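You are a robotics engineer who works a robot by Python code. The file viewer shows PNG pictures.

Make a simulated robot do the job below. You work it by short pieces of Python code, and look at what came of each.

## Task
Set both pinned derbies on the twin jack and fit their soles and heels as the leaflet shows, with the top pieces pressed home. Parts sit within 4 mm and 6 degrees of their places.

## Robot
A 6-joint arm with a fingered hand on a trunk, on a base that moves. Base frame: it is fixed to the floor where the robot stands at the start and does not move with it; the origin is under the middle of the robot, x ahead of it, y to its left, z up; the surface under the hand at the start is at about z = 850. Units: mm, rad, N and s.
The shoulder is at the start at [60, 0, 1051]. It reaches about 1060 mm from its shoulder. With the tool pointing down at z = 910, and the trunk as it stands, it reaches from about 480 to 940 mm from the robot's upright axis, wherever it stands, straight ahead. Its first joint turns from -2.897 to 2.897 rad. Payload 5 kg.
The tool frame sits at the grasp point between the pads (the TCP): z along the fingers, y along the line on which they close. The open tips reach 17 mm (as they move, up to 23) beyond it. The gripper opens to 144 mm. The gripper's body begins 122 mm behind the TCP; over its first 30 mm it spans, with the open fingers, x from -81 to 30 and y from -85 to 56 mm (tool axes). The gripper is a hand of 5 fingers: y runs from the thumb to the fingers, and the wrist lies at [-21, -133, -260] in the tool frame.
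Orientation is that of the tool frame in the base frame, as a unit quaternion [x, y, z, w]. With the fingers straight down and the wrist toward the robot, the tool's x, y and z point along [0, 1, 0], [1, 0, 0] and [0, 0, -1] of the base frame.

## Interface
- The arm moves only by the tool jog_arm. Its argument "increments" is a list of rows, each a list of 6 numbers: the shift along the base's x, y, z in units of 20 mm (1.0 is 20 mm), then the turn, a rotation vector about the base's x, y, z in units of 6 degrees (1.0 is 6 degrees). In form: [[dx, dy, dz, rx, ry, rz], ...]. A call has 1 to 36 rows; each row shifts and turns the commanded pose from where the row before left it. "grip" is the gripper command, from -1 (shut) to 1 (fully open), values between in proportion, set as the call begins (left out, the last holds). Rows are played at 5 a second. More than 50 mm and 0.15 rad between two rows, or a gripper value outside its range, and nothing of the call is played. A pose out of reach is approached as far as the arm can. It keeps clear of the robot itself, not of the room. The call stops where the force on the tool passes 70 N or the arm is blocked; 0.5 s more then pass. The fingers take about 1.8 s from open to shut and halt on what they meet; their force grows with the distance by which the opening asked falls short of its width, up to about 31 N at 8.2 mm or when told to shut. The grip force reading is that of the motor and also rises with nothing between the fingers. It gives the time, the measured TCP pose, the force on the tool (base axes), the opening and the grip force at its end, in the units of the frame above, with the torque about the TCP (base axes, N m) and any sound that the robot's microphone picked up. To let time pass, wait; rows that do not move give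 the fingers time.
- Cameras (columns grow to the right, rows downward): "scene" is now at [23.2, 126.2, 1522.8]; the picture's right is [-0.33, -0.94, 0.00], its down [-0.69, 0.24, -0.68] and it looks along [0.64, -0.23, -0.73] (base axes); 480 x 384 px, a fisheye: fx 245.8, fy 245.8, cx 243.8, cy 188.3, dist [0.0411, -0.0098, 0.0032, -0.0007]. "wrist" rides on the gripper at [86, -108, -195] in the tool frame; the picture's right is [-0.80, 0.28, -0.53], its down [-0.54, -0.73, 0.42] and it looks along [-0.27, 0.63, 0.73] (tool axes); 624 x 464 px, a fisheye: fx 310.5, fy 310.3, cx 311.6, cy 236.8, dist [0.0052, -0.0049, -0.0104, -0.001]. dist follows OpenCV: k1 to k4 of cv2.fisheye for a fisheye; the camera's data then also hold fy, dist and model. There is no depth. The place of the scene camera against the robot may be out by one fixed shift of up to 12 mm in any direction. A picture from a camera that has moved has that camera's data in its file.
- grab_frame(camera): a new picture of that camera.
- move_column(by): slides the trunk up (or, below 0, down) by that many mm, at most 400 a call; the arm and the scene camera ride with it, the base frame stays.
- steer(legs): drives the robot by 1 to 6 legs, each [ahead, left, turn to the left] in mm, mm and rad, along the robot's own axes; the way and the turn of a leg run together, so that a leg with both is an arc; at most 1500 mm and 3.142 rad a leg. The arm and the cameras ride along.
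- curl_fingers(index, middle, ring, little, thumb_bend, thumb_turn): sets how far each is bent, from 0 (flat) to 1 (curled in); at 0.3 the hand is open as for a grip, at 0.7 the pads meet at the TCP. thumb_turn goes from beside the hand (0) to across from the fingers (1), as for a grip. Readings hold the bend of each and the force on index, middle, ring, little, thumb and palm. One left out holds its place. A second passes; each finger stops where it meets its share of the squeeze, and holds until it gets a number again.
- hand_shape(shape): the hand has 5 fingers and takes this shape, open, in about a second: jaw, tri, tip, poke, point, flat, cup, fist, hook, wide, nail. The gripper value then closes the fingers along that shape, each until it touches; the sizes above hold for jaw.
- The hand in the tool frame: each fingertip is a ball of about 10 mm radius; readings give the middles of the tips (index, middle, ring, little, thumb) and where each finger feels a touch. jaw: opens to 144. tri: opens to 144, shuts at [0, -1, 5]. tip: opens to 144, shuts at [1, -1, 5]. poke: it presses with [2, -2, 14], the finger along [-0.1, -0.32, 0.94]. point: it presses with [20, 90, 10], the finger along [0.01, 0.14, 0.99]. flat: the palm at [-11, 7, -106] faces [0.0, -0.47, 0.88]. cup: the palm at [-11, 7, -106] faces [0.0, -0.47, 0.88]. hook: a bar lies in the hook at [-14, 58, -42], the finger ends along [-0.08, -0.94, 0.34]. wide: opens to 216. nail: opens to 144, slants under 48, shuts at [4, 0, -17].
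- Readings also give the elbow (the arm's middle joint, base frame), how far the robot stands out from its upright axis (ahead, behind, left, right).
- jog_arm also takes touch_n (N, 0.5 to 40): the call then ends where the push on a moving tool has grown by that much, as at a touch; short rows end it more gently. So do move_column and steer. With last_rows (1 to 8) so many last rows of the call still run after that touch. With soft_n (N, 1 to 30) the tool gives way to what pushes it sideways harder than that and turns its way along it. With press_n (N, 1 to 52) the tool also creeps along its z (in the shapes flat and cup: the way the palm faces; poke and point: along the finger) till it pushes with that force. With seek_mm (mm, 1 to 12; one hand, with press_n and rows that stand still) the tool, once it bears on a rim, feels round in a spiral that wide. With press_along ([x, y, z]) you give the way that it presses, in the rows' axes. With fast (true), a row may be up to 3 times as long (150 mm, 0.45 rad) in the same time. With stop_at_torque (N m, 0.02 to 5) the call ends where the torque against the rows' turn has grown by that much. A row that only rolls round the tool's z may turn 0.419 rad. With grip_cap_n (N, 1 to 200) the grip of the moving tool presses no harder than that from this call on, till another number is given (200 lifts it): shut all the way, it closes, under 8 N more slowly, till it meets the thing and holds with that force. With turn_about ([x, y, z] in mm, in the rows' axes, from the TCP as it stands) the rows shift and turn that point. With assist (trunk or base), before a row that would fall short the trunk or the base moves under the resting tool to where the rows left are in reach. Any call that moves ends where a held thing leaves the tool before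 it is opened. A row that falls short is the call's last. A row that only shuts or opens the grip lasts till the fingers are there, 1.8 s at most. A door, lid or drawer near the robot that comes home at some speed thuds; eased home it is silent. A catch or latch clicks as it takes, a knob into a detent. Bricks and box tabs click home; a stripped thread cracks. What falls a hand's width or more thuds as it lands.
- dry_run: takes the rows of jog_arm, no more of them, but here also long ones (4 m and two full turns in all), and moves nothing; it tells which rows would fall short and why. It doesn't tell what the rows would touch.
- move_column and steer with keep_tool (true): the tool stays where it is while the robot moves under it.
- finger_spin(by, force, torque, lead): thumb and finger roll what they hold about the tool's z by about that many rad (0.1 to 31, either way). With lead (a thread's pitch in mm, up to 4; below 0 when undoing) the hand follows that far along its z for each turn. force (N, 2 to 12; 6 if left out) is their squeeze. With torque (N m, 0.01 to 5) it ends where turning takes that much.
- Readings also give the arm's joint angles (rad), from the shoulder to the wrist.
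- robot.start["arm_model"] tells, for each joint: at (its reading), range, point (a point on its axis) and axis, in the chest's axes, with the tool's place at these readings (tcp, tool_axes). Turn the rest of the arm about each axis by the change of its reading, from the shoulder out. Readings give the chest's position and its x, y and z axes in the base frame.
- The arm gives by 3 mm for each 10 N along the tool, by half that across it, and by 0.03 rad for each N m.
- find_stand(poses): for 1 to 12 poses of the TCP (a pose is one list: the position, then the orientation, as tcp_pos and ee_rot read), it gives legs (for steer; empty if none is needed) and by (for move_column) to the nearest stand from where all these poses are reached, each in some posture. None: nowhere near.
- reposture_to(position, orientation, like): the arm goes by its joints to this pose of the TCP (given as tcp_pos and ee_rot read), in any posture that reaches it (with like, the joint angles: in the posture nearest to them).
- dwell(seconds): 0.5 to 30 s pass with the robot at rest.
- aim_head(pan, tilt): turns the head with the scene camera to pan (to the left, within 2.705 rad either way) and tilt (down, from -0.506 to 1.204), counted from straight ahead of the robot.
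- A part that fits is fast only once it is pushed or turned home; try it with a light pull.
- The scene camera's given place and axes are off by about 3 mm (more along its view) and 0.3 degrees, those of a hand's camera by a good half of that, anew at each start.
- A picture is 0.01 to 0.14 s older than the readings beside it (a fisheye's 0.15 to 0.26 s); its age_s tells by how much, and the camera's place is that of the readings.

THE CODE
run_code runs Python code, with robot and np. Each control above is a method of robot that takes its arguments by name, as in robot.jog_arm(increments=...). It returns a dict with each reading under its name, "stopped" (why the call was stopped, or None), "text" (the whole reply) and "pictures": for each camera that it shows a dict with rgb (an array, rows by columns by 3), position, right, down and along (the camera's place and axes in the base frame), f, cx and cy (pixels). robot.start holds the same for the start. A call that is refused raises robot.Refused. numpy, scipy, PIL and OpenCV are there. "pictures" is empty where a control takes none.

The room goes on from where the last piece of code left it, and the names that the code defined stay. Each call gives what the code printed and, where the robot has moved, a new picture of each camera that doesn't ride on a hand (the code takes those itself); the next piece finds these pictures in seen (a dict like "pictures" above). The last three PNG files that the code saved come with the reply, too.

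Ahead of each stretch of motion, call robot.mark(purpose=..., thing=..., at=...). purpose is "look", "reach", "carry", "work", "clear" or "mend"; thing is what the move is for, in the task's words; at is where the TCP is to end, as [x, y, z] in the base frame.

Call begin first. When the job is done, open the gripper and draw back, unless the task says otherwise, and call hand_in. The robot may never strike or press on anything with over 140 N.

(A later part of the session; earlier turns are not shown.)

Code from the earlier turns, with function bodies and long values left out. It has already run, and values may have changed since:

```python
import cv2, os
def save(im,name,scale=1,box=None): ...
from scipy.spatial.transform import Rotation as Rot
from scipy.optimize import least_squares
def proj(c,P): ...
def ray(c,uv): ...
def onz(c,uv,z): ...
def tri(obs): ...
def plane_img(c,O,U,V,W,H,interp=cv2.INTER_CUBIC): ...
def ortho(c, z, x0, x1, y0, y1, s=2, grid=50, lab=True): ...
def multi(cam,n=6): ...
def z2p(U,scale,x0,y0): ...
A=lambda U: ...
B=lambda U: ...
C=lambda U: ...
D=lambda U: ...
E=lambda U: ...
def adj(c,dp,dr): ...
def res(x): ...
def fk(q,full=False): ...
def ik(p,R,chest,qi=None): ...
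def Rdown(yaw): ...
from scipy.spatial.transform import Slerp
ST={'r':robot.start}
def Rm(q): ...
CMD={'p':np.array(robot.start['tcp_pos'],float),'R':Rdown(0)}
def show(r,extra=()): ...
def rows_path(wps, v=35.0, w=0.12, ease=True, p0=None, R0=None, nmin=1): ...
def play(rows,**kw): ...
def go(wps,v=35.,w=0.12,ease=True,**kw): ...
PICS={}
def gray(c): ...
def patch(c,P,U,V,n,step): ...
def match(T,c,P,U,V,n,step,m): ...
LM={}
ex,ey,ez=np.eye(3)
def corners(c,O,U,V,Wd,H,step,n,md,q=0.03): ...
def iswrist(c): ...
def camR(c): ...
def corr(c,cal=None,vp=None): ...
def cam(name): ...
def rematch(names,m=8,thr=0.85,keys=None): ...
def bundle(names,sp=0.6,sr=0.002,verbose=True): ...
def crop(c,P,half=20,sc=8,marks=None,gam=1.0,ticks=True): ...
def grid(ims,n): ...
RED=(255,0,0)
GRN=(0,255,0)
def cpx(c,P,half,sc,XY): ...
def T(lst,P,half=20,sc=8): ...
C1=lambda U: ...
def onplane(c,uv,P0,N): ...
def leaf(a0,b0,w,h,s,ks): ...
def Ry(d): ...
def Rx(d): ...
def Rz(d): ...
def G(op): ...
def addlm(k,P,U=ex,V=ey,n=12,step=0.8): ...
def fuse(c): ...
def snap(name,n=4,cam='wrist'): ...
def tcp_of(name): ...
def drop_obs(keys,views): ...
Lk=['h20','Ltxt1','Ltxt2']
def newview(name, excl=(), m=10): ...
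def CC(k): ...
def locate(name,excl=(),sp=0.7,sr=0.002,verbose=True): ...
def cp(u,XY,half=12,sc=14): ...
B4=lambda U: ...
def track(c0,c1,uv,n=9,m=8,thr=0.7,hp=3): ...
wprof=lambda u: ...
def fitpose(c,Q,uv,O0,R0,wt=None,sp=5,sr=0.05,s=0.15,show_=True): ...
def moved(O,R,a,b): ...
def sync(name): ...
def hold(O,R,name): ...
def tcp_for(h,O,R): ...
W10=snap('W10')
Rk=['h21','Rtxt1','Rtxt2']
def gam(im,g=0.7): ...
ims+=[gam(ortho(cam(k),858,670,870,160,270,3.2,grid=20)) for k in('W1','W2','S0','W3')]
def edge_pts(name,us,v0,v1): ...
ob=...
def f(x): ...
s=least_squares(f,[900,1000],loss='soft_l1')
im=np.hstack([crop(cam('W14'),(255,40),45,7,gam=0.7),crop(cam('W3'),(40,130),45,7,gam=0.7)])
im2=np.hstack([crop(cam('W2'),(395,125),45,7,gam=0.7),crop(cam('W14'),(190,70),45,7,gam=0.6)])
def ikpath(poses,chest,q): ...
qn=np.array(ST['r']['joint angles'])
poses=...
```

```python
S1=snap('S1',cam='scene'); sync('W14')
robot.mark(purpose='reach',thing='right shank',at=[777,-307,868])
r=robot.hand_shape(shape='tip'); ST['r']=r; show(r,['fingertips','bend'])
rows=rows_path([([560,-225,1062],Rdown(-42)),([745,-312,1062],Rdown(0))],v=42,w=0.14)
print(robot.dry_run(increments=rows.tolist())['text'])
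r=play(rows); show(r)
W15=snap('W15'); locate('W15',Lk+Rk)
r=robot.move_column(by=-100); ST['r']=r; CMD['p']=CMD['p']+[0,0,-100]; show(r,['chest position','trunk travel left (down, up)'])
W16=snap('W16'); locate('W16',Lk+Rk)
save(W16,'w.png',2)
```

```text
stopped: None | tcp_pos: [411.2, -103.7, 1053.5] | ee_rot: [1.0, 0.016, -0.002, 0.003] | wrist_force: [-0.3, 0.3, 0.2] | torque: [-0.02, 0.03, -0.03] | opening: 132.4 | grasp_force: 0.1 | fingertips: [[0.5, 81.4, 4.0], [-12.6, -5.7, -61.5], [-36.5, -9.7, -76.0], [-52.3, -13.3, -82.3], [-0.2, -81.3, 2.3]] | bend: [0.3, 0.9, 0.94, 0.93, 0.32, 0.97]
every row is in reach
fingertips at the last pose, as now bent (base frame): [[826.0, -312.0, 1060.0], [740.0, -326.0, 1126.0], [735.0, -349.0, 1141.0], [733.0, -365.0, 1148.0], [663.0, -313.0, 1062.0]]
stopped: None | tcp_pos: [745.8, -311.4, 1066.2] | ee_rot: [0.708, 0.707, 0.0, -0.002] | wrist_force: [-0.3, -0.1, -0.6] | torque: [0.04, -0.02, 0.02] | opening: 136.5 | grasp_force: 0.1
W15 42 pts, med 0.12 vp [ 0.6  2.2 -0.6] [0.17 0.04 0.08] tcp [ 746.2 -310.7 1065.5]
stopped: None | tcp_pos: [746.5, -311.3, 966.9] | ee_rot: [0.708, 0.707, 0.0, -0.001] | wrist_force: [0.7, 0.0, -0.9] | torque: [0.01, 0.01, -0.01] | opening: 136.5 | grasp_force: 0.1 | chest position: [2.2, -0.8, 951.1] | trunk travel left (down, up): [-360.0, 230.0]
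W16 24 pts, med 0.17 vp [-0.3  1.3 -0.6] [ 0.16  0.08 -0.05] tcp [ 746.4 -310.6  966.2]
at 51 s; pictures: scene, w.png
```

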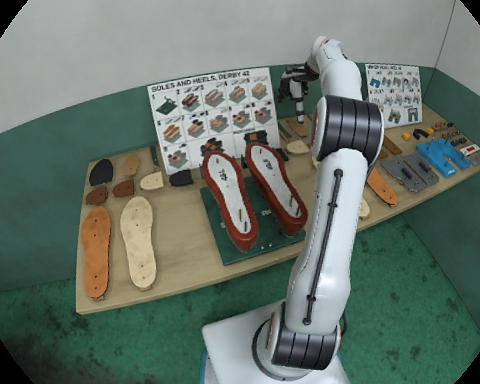

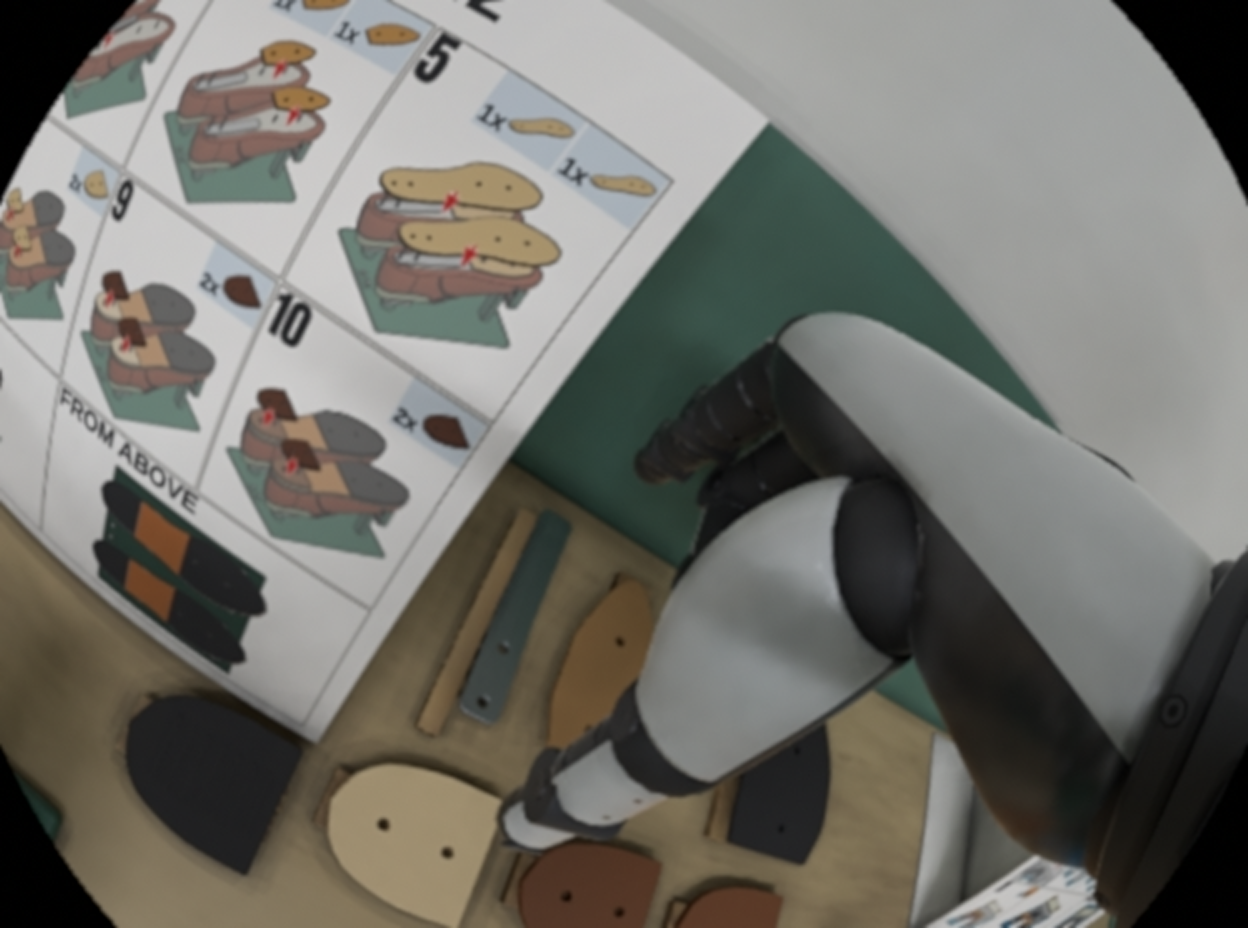

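```python
names=['S0','W0','W1','W2','W3','W4','W6','W9','W10','W12','W14','W15','W16']
for k in Lk+Rk: LM[k]['gone']=True
bundle(names)
ims=[]
for k in('W16','W15','W10'):
    for P in([722,-307,860],[752,-307,858],[835,-300,860]): ims.append(crop(cam(k),P,20,10,gam=0.7))
save(grid(ims,3),'a.png')
```

```text
{'wp': array([ 2.15, -0.2 ,  1.84]), 'wr': array([0.11, 0.06, 0.05]), 'sp': array([ 5.54, -4.35, -6.7 ]), 'sr': array([-0.  ,  0.18,  0.06])}
S0 75 med 0.05 [ 0.03 -0.03 -0.04] [-0.    0.03  0.01]
W0 94 med 0.03 [ 0.13 -0.19  0.39] [ 0.08  0.06 -0.05]
W1 86 med 0.02 [-0.96 -1.18  1.04] [-0.21 -0.14 -0.02]
W2 75 med 0.03 [ 1.41 -0.93 -0.21] [-0.31 -0.02  0.14]
W3 26 med 0.04 [ 0.74 -0.03 -1.35] [ 0.05 -0.05 -0.03]
W4 8 med 0.04 [-1.05  0.24 -0.44] [-0.08  0.09 -0.06]
W6 33 med 0.04 [-0.03  0.27  0.68] [ 0.15 -0.09 -0.  ]
W9 40 med 0.04 [0.24 0.14 0.79] [ 0.03 -0.12 -0.06]
W10 23 med 0.05 [-0.05  0.06  0.17] [0.38 0.1  0.03]
W12 26 med 0.04 [0.21 0.06 0.63] [-0.27 -0.05 -0.01]
W14 30 med 0.04 [-0.91  0.51 -1.45] [ 0.11  0.04 -0.12]
W15 41 med 0.02 [ 0.49  1.07 -0.05] [ 0.1  -0.    0.08]
W16 23 med 0.03 [-0.23  0.02 -0.15] [ 0.08  0.03 -0.04]
at 51 s; pictures: a.png
```

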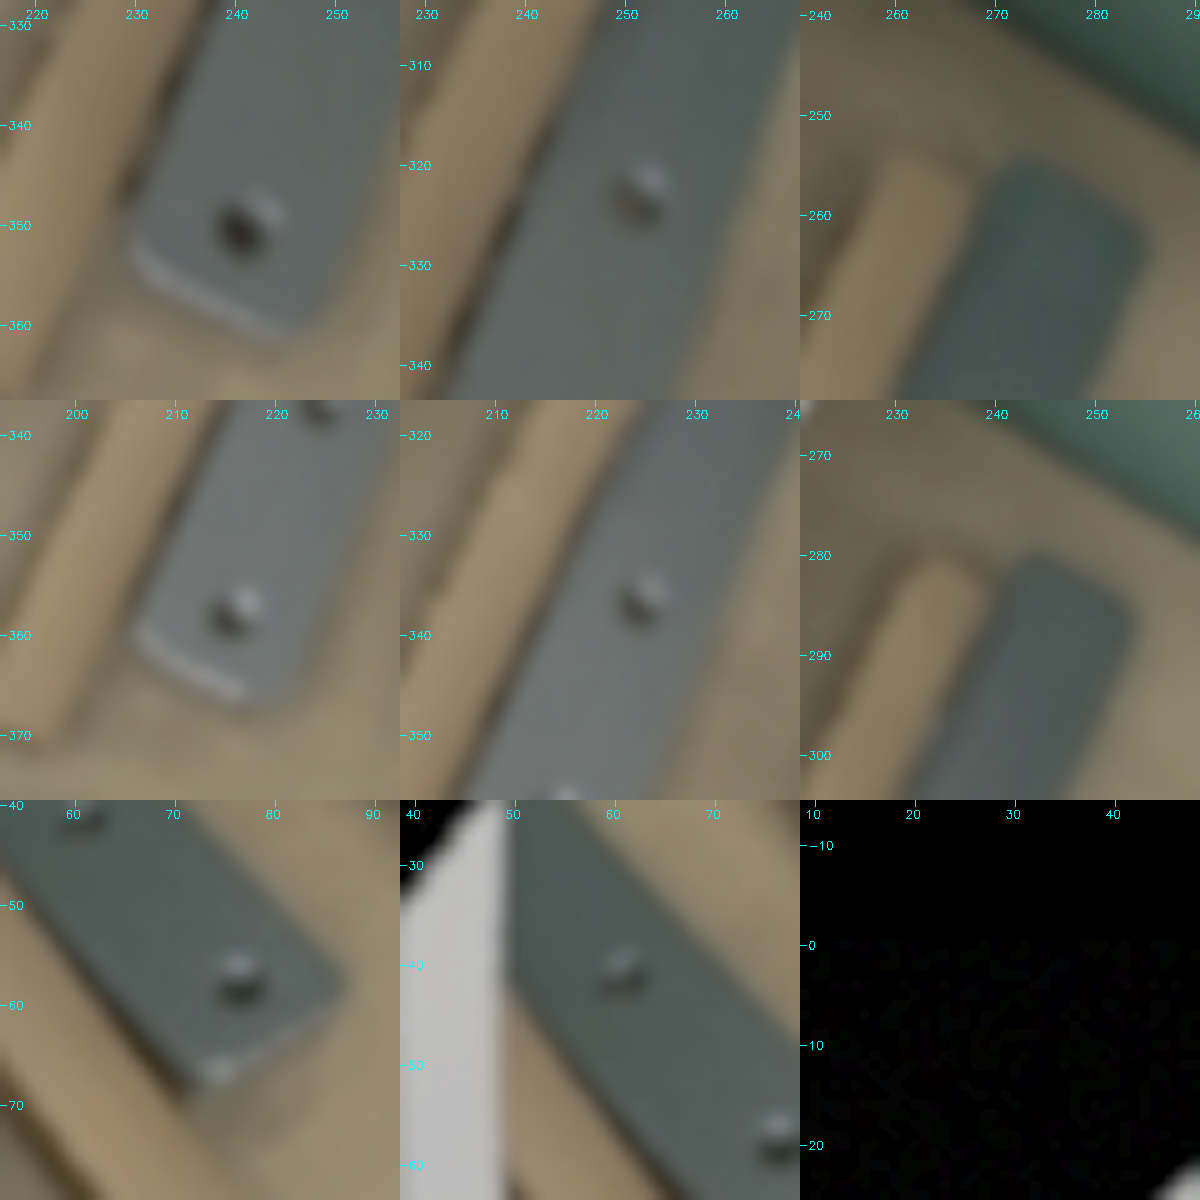

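```python
h4,e=T([('W16',(249,222)),('W15',(236,612)),('W10',(240,980))],[722,-307,860],20,10); print('rear hole',h4,e)
h3,e=T([('W16',(642,195)),('W15',(643,602)),('W10',(622,972))],[752,-307,858],20,10); print('front hole',h3,e)
print('heel corner L',T([('W16',(135,255)),('W15',(140,640)),('W10',(212,1078))],[722,-307,860],20,10))
print('heel corner R',T([('W16',(305,335)),('W15',(280,703)),('W10',(347,985))],[722,-307,860],20,10))
print('toe L',T([('W16',(1015,157)),('W15',(1025,552))],[835,-300,860],20,10))
print('toe R',T([('W16',(1147,228)),('W15',(1135,610))],[835,-300,860],20,10))
# bench height from the wood grain and the strip
def sweep(a,b,P,zs,n=14,step=1.0,U=ex,V=ey):
    out=[]
    for z in zs:
        Pz=onz(CC(a),proj(CC(a),np.array(P,float)),z)
        A_,_=patch(CC(a),Pz,U,V,n,step);B_,_=patch(CC(b),Pz,U,V,n,step)
        A_=A_-cv2.GaussianBlur(A_,(0,0),4);B_=B_-cv2.GaussianBlur(B_,(0,0),4)
        out.append(np.corrcoef(A_.ravel(),B_.ravel())[0,1])
    i=int(np.argmax(out)); return round(zs[i],1),round(out[i],2)
zs=np.arange(840,875,0.5)
for P in([694,-287,858],[700,-288,858]): print('strip',sweep('W16','W10',P,zs),sweep('W16','W15',P,zs))
for P in([600,-30,853],[620,20,853],[620,-80,853]): print('wood',sweep('W0','W1',P,zs,25),sweep('W1','W2',P,zs,25),sweep('W3','W2',P,zs,25))
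print([ (k,LM[k]['P'].round(1)) for k in('Rc3','Rc4','jFR','h0','h3','plFL')])
ims=[gam(ortho(cam(k),z,680,870,-350,-250,5,grid=10)) for k,z in(('W16',857),('W15',857),('W10',857))]
save(np.hstack(ims),'a.png')
```

```text
rear hole [ 722.4 -311.6  860.5] [array([0.2, 0.2]), array([-0.1,  0.2]), array([-0.4, -0.1])]
front hole [ 755.2 -311.2  857. ] [array([0. , 0.1]), array([-0.,  0.]), array([-0.1, -0. ])]
heel corner L (array([ 713.2, -301.8,  861.1]), [array([-0.2,  0.4]), array([0.1, 0. ]), array([-0.3, -0.2])])
heel corner R (array([ 714.5, -321.5,  860.7]), [array([0.2, 0.1]), array([-0.1, -0.1]), array([0.1, 0.1])])
toe L (array([ 845.1, -299.9,  855.8]), [array([-0.1, -0.1]), array([0.1, 0.1])])
toe R (array([ 845.2, -318. ,  858. ]), [array([-0., -0.]), array([0., 0.])])
strip (np.float64(856.5), np.float64(0.9)) (np.float64(857.0), np.float64(0.97))
strip (np.float64(857.0), np.float64(0.91)) (np.float64(857.0), np.float64(0.96))
wood (np.float64(859.0), np.float64(0.14)) (np.float64(874.0), np.float64(0.24)) (np.float64(851.5), np.float64(0.68))
wood (np.float64(847.0), np.float64(0.73)) (np.float64(852.0), np.float64(0.71)) (np.float64(851.5), np.float64(0.72))
wood (np.float64(852.0), np.float64(0.69)) (np.float64(848.5), np.float64(0.7)) (np.float64(850.5), np.float64(0.75))
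[('Rc3', array([ 643. , -322.5,  865.1])), ('Rc4', array([ 642.8, -289.5,  865.2])), ('jFR', array([ 557.4, -155.1,  849.5])), ('h0', array([402.9,  42.1, 862.8])), ('h3', array([ 403. , -112.6,  862.6])), ('plFL', array([553.9,  81. , 854. ]))]
at 51 s; pictures: a.png
```

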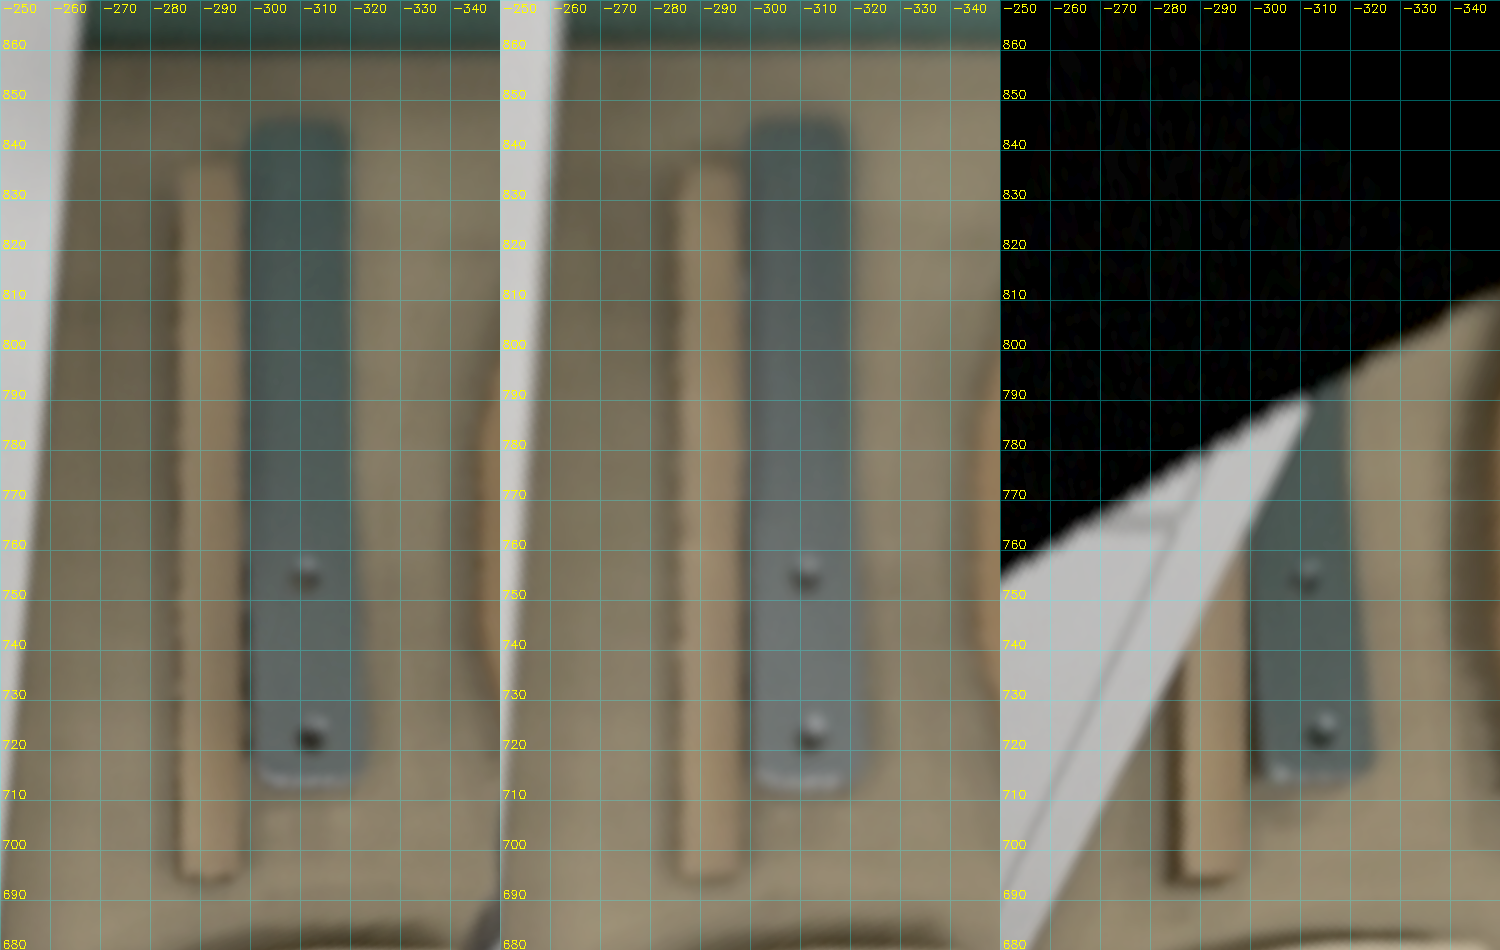

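```python
def ball(c,P,rad=10):
    d=P-c['position']; D_=np.linalg.norm(d); d/=D_; a=np.cross(d,[0,0,1.]); a/=np.linalg.norm(a); b=np.cross(d,a); t=np.linspace(0,2*np.pi,40)
    return P-d*rad**2/D_+rad*np.sqrt(1-rad**2/D_**2)*(np.cos(t)[:,None]*a+np.sin(t)[:,None]*b)
def tips(name):
    p_,R_=tcp_of(name); return p_+np.array(PICS[name]['r']['fingertips'])@R_.T
sync('W16')
r=go([([772,-310.5,925],Rdown(1.2)),([778.8,-310.4,885],Rdown(1.2))],v=25,grip=1); show(r,['fingertips'])
W17=snap('W17'); locate('W17'); c=cam('W17'); tp=tips('W17'); print(tp[[0,4]].round(1))
ends=np.array([[712.5,-311.7,861.3],[845.5,-309,857],h4,h3])
mk=[(ball(c,tp[0]),GRN,'l'),(ball(c,tp[4]),GRN,'l'),(ends,RED)]
save(np.hstack([crop(c,tp[0],40,8,mk,0.6),crop(c,tp[4]+[10,0,0],40,8,mk,0.6)]),'a.png')
```

```text
stopped: None | tcp_pos: [777.6, -310.9, 885.0] | ee_rot: [0.702, 0.713, -0.003, 0.001] | wrist_force: [0.5, -0.3, 0.2] | torque: [0.01, 0.0, -0.01] | opening: 136.5 | grasp_force: 0.0 | fingertips: [[1.1, 79.9, 3.7], [-13.0, -5.4, -66.0], [-35.1, -9.6, -78.3], [-51.8, -11.1, -86.7], [-0.2, -81.3, 2.3]]
W17 10 pts, med 0.3 vp [ 0.5  0.9 -1.1] [0.18 0.11 0.22] tcp [ 778.  -310.7  883.3]
[[ 857.8 -307.9  879.1]
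 [ 696.7 -312.6  881.5]]
at 56 s; pictures: scene, a.png
```

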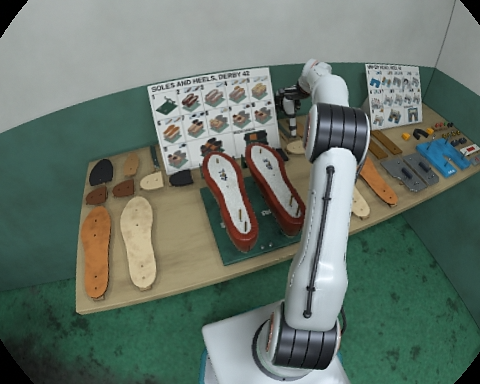

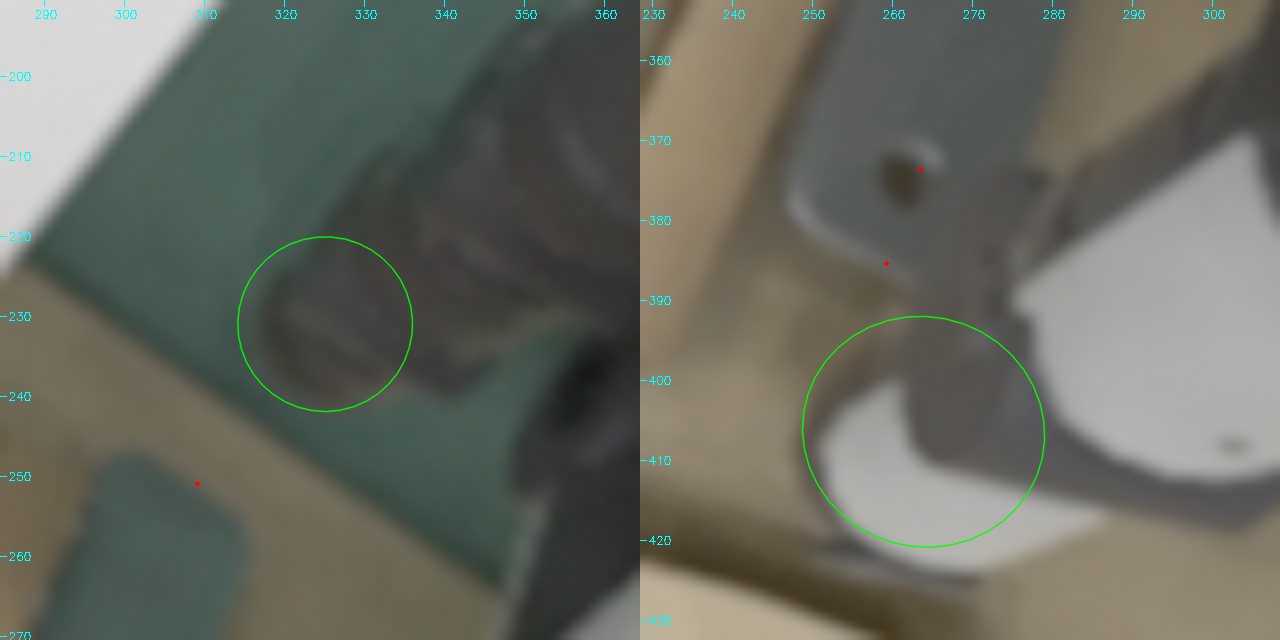

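```python
sync('W17')
r=play([[0.03,0.02,-0.3,0,0,0]]*2+[[0,0,-0.08,0,0,0]]*8,touch_n=2); show(r,['finger forces','touch'])
W18=snap('W18'); locate('W18'); c=cam('W18'); tp=tips('W18'); print(tp[[0,4]].round(1))
mk=[(ball(c,tp[0]),GRN,'l'),(ball(c,tp[4]),GRN,'l'),(ends,RED)]
save(np.hstack([crop(c,tp[0],40,8,mk,0.6),crop(c,tp[4]+[10,0,0],40,8,mk,0.6)]),'a.png')
```

```text
Traceback (most recent call last):
  File "code37", line 3, in <module>
    r=play([[0.03,0.02,-0.3,0,0,0]]*2+[[0,0,-0.08,0,0,0]]*8,touch_n=2); show(r,['finger forces','touch'])
                                                                        ~~~~^^^^^^^^^^^^^^^^^^^^^^^^^^^^^
  File "code6", line 8, in show
    print(' | '.join(f"{k}: {np.round(r[k],3).tolist() if isinstance(r.get(k),(list,np.ndarray)) else r.get(k)}" for k in ks))
          ~~~~~~~~~~^^^^^^^^^^^^^^^^^^^^^^^^^^^^^^^^^^^^^^^^^^^^^^^^^^^^^^^^^^^^^^^^^^^^^^^^^^^^^^^^^^^^^^^^^^^^^^^^^^^^^^^^^
  File "code6", line 8, in <genexpr>
    print(' | '.join(f"{k}: {np.round(r[k],3).tolist() if isinstance(r.get(k),(list,np.ndarray)) else r.get(k)}" for k in ks))
                             ~~~~~~~~^^^^^^^^
ValueError: setting an array element with a sequence. The requested array has an inhomogeneous shape after 1 dimensions. The detected shape was (5,) + inhomogeneous part.
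at 61 s; pictures: scene
```

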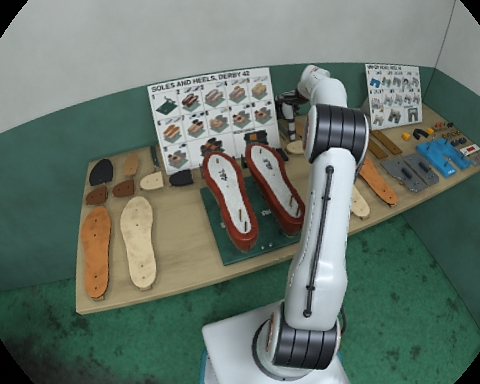

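```python
def show(r,extra=()):
    ks=['stopped','tcp_pos','wrist_force','torque','opening','grasp_force']+list(extra)
    print(' | '.join(f"{k}: {r.get(k)}" for k in ks if r.get(k) is not None))
show(ST['r'],['finger forces','touch','fingertips'])
W18=snap('W18'); locate('W18'); c=cam('W18'); tp=tips('W18'); print(tp[[0,4]].round(1))
mk=[(ball(c,tp[0]),GRN,'l'),(ball(c,tp[4]),GRN,'l'),(ends,RED)]
save(np.hstack([crop(c,tp[0],40,8,mk,0.6),crop(c,tp[4]+[10,0,0],40,8,mk,0.6)]),'a.png')
```

```text
stopped: stopped in row 10: the force on the tool changed by as much as was asked; the commanded pose now lies on the row's line, as far along as the tool got | tcp_pos: [778.8, -309.8, 863.5] | wrist_force: [-2.2, 0.0, 1.5] | torque: [-0.02, -0.04, 0.04] | opening: 139.2 | grasp_force: 0.1 | finger forces: [2.5, 0.0, 0.0, 0.1, 0.4, 0.0] | touch: [[3.4, 88.3, 11.6], None, None, None, [0.5, -83.4, 14.5]] | fingertips: [[-0.2, 80.0, 4.5], [-13.0, -5.4, -66.0], [-35.1, -9.6, -78.3], [-51.8, -11.1, -86.7], [0.2, -82.9, 3.1]]
W18 7 pts, med 0.23 vp [ 0.6  1.  -0.2] [ 0.21 -0.05 -0.04] tcp [ 779.  -309.9  862.7]
[[ 859.  -308.7  858. ]
 [ 696.1 -311.3  859.8]]
at 61 s; pictures: a.png
```

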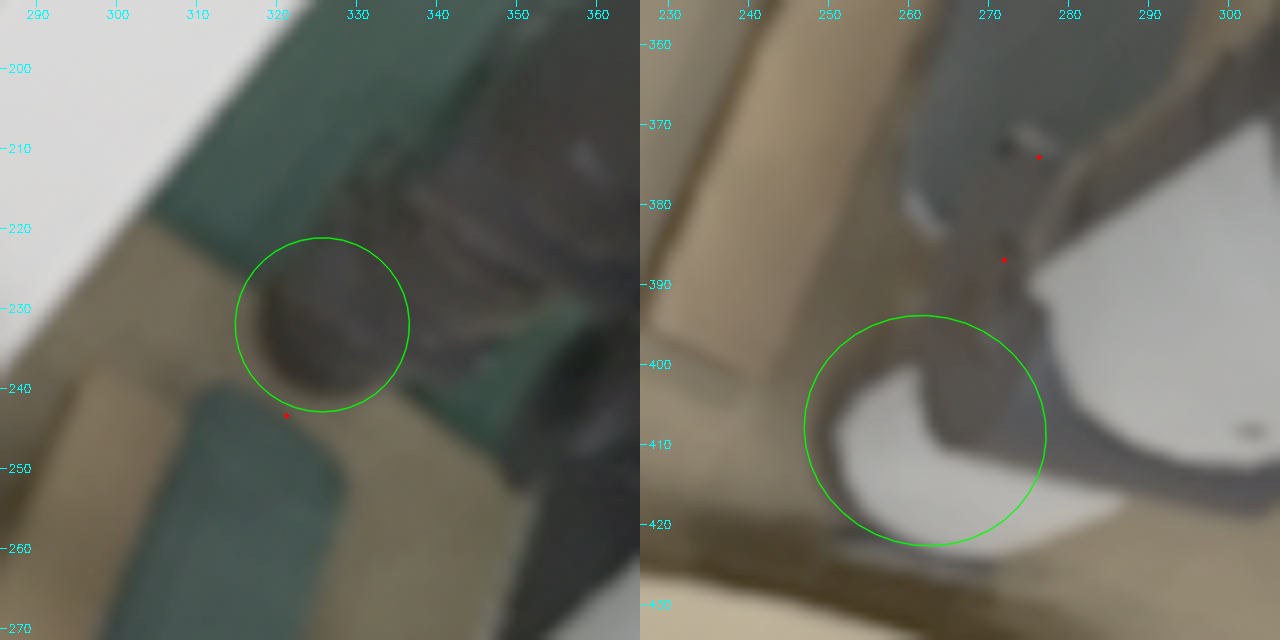

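```python
r=play([[0,0,0.02,0,0,0]]+[[0]*6]*4,grip=-1,grip_cap_n=8); show(r,['finger forces','touch','fingertips'])
W19=snap('W19')
save(crop(W19,(300,310),110,5,gam=0.6),'a.png')
```

```text
tcp_pos: [780.0, -310.3, 866.2] | wrist_force: [0.7, -0.1, 3.1] | torque: [0.0, -0.08, 0.01] | opening: 132.2 | grasp_force: 4.9 | finger forces: [3.9, 0.0, 0.0, 0.0, 4.2, 0.0] | touch: [[0.6, 69.1, 12.2], None, None, None, [-0.2, -69.3, 7.3]] | fingertips: [[0.0, 73.9, 6.4], [-13.5, -5.2, -75.3], [-35.5, -10.0, -85.8], [-51.0, -10.4, -94.0], [0.4, -76.8, 5.4]]
at 62 s; pictures: scene, a.png
```

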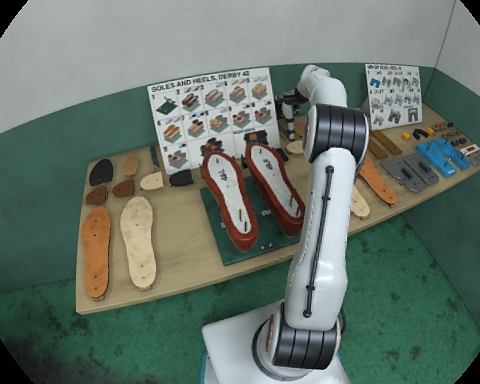

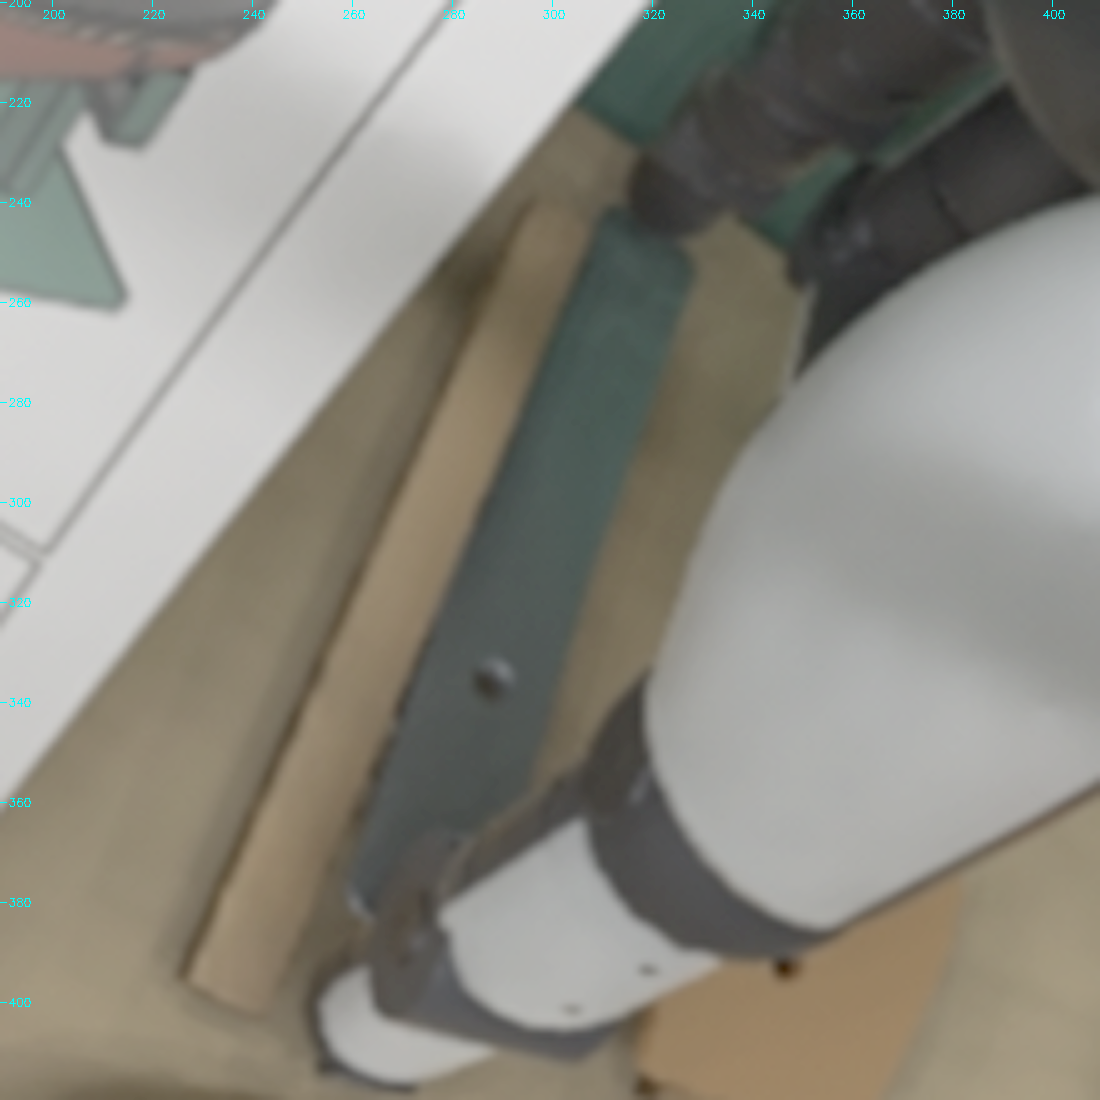

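```python
robot.mark(purpose='carry',thing='right shank',at=[355,-96,990])
r=play([[0,0,0.15,0,0,0],[0,0,0.25,0,0,0],[0,0,0.4,0,0,0],[0,0,0.4,0,0,0],[0,0,0.3,0,0,0]]); show(r,['finger forces','touch','fingertips'])
W20=snap('W20')
save(crop(W20,(300,310),110,5,gam=0.6),'a.png')
```

```text
stopped: stopped in row 5: the held thing left the tool; the commanded pose is now the measured one | tcp_pos: [778.9, -310.6, 879.0] | wrist_force: [0.5, 0.4, -0.1] | torque: [-0.04, 0.04, 0.03] | opening: 116.4 | grasp_force: 0.1 | finger forces: [0.0, 0.0, 0.0, 0.0, 0.0, 0.0] | fingertips: [[-0.2, 66.7, 5.6], [-12.6, -4.8, -67.0], [-35.0, -9.6, -79.1], [-51.3, -11.8, -87.9], [-0.5, -71.2, 3.3]]
at 66 s; pictures: scene, a.png
```

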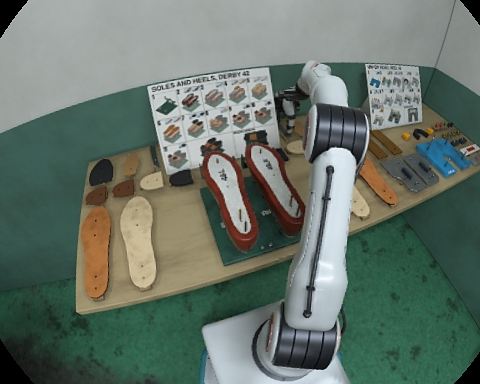

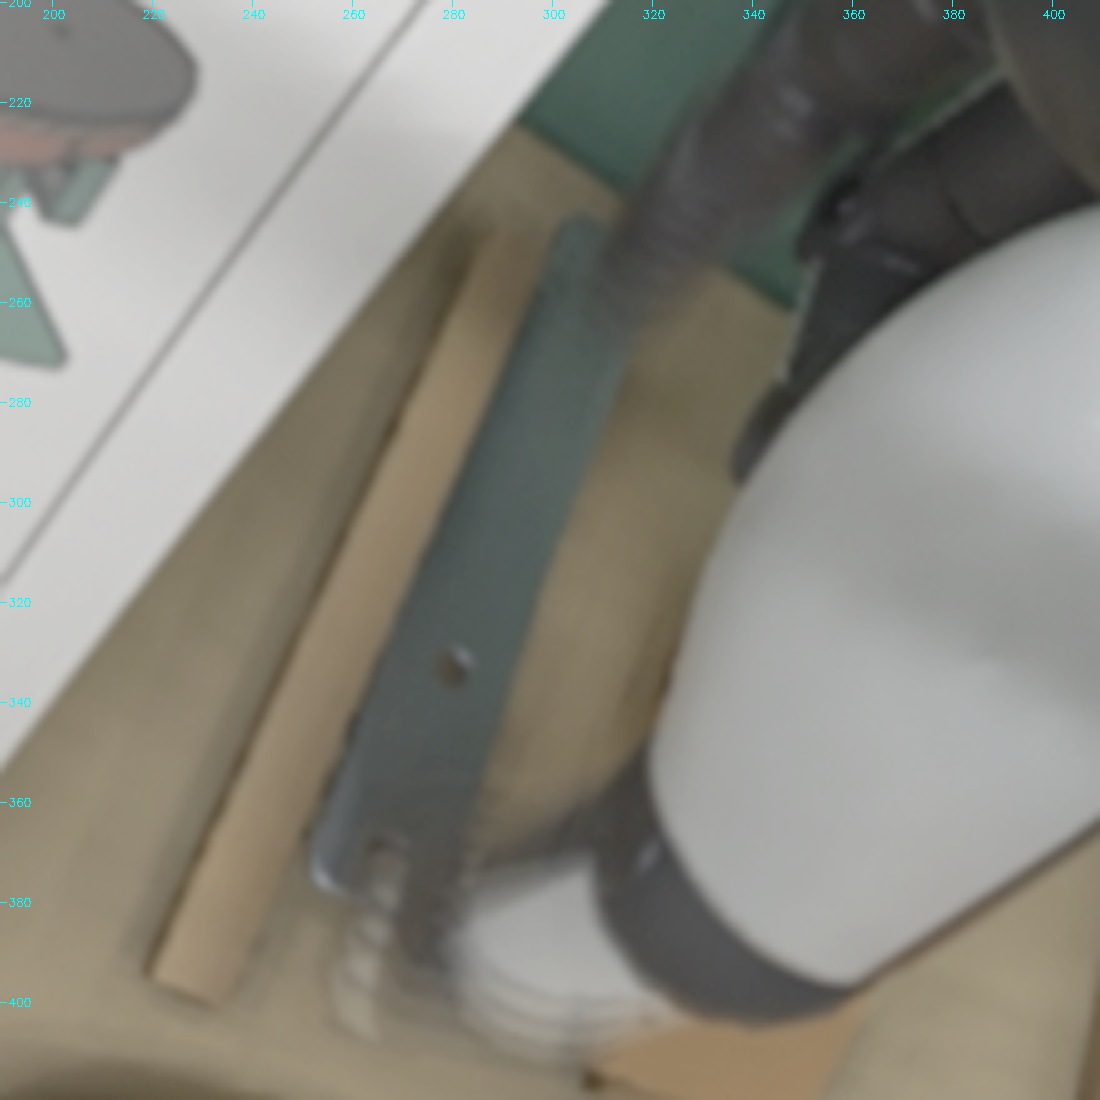

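```python
W20=snap('W20'); locate('W20'); save(W20,'w.png',2)
ob2=ob+[('W16',edge_pts('W16',range(395,470,12),lambda u:int(55+(u-385)*0.95),lambda u:int(80+(u-385)*1.0)))]
ob2=[(k,u) for k,u in ob2 if k!='S0']
def f(x): return np.concatenate([onplane(cam(k),u,np.array([x[0],0,0]),ex)[:,2]-x[1] for k,u in ob2])
s=least_squares(f,[900,1000],loss='soft_l1'); print(s.x,s.fun.round(1))
ims=[gam(ortho(cam(k),z,680,880,-360,-260,4.5,grid=10)) for k,z in(('W20',855),('W17',855),('W16',855))]
save(np.hstack(ims),'a.png')
```

```text
W20 8 pts, med 0.25 vp [ 0.1  1.2 -0.4] [ 0.08 -0.06 -0.03] tcp [ 779.3 -310.   878.2]
[ 864.73591313 1102.4663184 ] [-0.2 -0.3 -0.4 -0.1 -0.4 -1.2 -1.6 -1.   0.6  0.8  0.   0.2  1.   1.
  0.4  0.1  0.1  0.1 -0.   0.  -0.   0.2  0.1]
at 67 s; pictures: w.png, a.png
```

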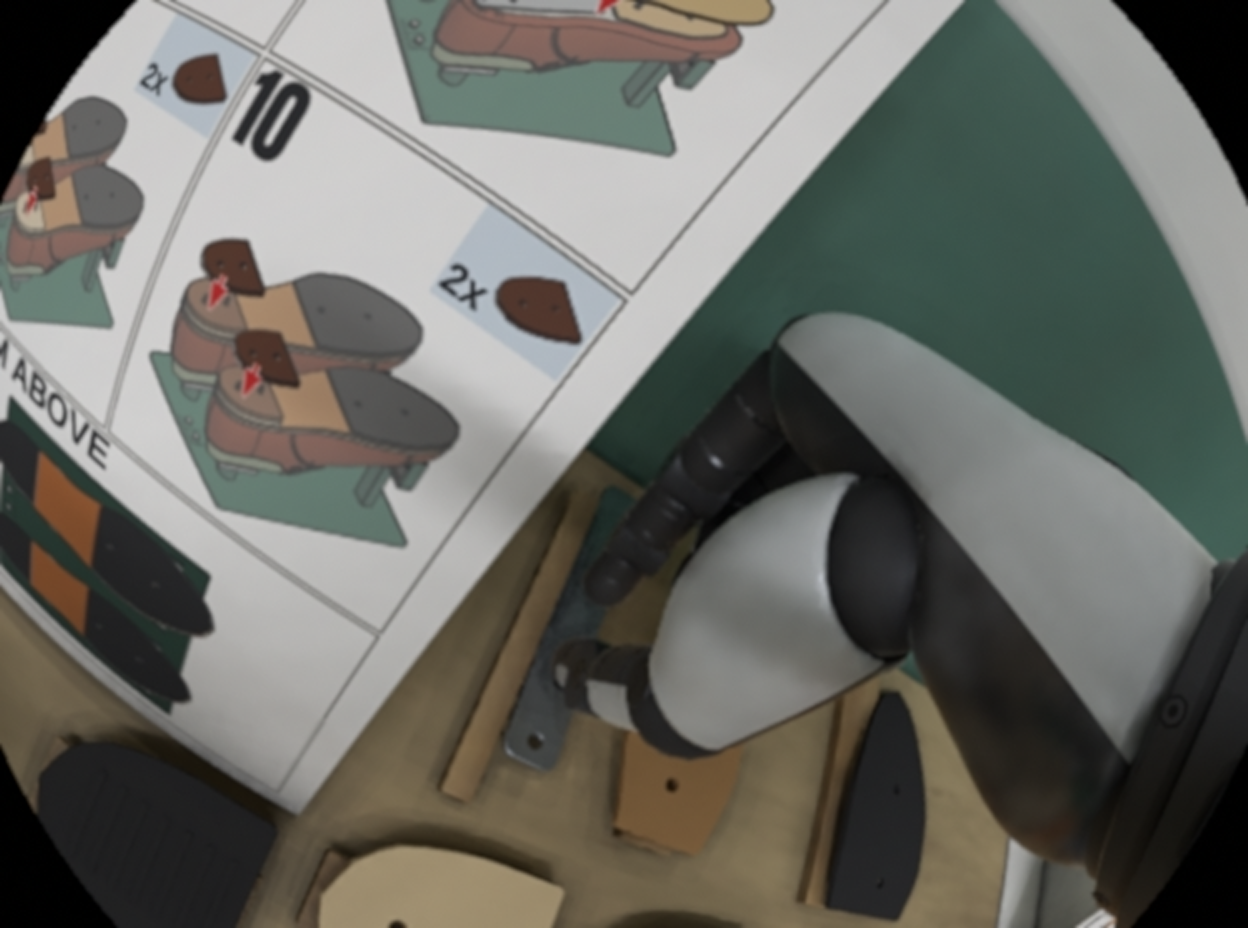

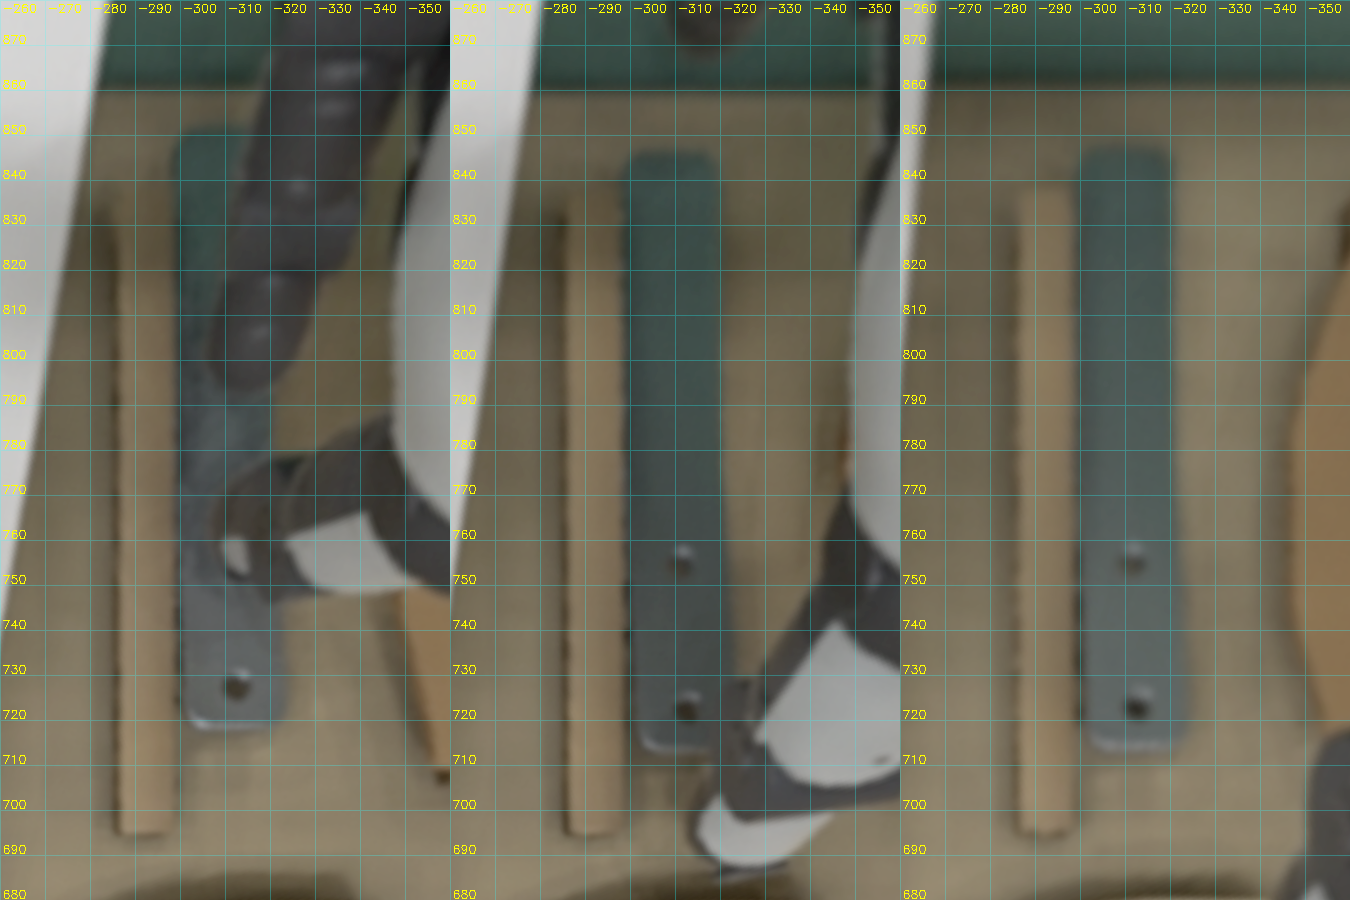

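```python
sync('W20')
robot.mark(purpose='mend',thing='right shank',at=[757,-322,870])
r=play([[0.12,-0.02,0,0,0,0]]*2,grip=G(45)); show(r,['fingertips'])
r=play([[0,0,-0.1,0,0,0]]*7,touch_n=2); show(r,['finger forces','touch'])
r=play([[0]*6]*2+[[-0.12,-0.075,0,0,0,0]]*6,press_n=3); show(r,['finger forces','touch'])
W21=snap('W21'); locate('W21')
save(np.hstack([gam(ortho(cam('W21'),855,680,880,-360,-260,4.5,grid=10)),crop(W21,(280,320),90,5,gam=0.6)]),'a.png')
```

```text
tcp_pos: [784.1, -311.0, 878.7] | wrist_force: [1.1, -0.7, -0.4] | torque: [0.01, 0.01, 0.01] | opening: 43.6 | grasp_force: 0.1 | fingertips: [[0.0, 32.0, 5.4], [-12.8, -5.3, -65.8], [-35.0, -9.6, -79.1], [-51.3, -11.8, -87.9], [-1.0, -32.8, 3.0]]
stopped: stopped in row 6: the force on the tool changed by as much as was asked; the commanded pose now lies on the row's line, as far along as the tool got | tcp_pos: [783.8, -310.5, 872.8] | wrist_force: [-0.7, 0.4, 1.1] | torque: [0.0, -0.01, 0.0] | opening: 44.7 | grasp_force: 0.0 | finger forces: [0.5, 0.1, 0.0, 0.0, 0.6, 0.0] | touch: [[4.5, 35.2, 17.7], None, None, None, [4.8, -38.8, 18.2]]
tcp_pos: [769.3, -319.7, 873.5] | wrist_force: [0.8, 0.4, 3.1] | torque: [-0.02, -0.04, 0.02] | opening: 45.9 | grasp_force: 0.0 | finger forces: [2.5, 0.0, 0.0, 0.0, 1.2, 0.1] | touch: [[3.8, 35.3, 17.6], None, None, None, [6.5, -37.2, 17.3]]
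W21 7 pts, med 0.21 vp [ 1.4  1.8 -0.3] [ 0.02 -0.01  0.  ] tcp [ 770.6 -318.1  872.2]
at 72 s; pictures: scene, a.png
```

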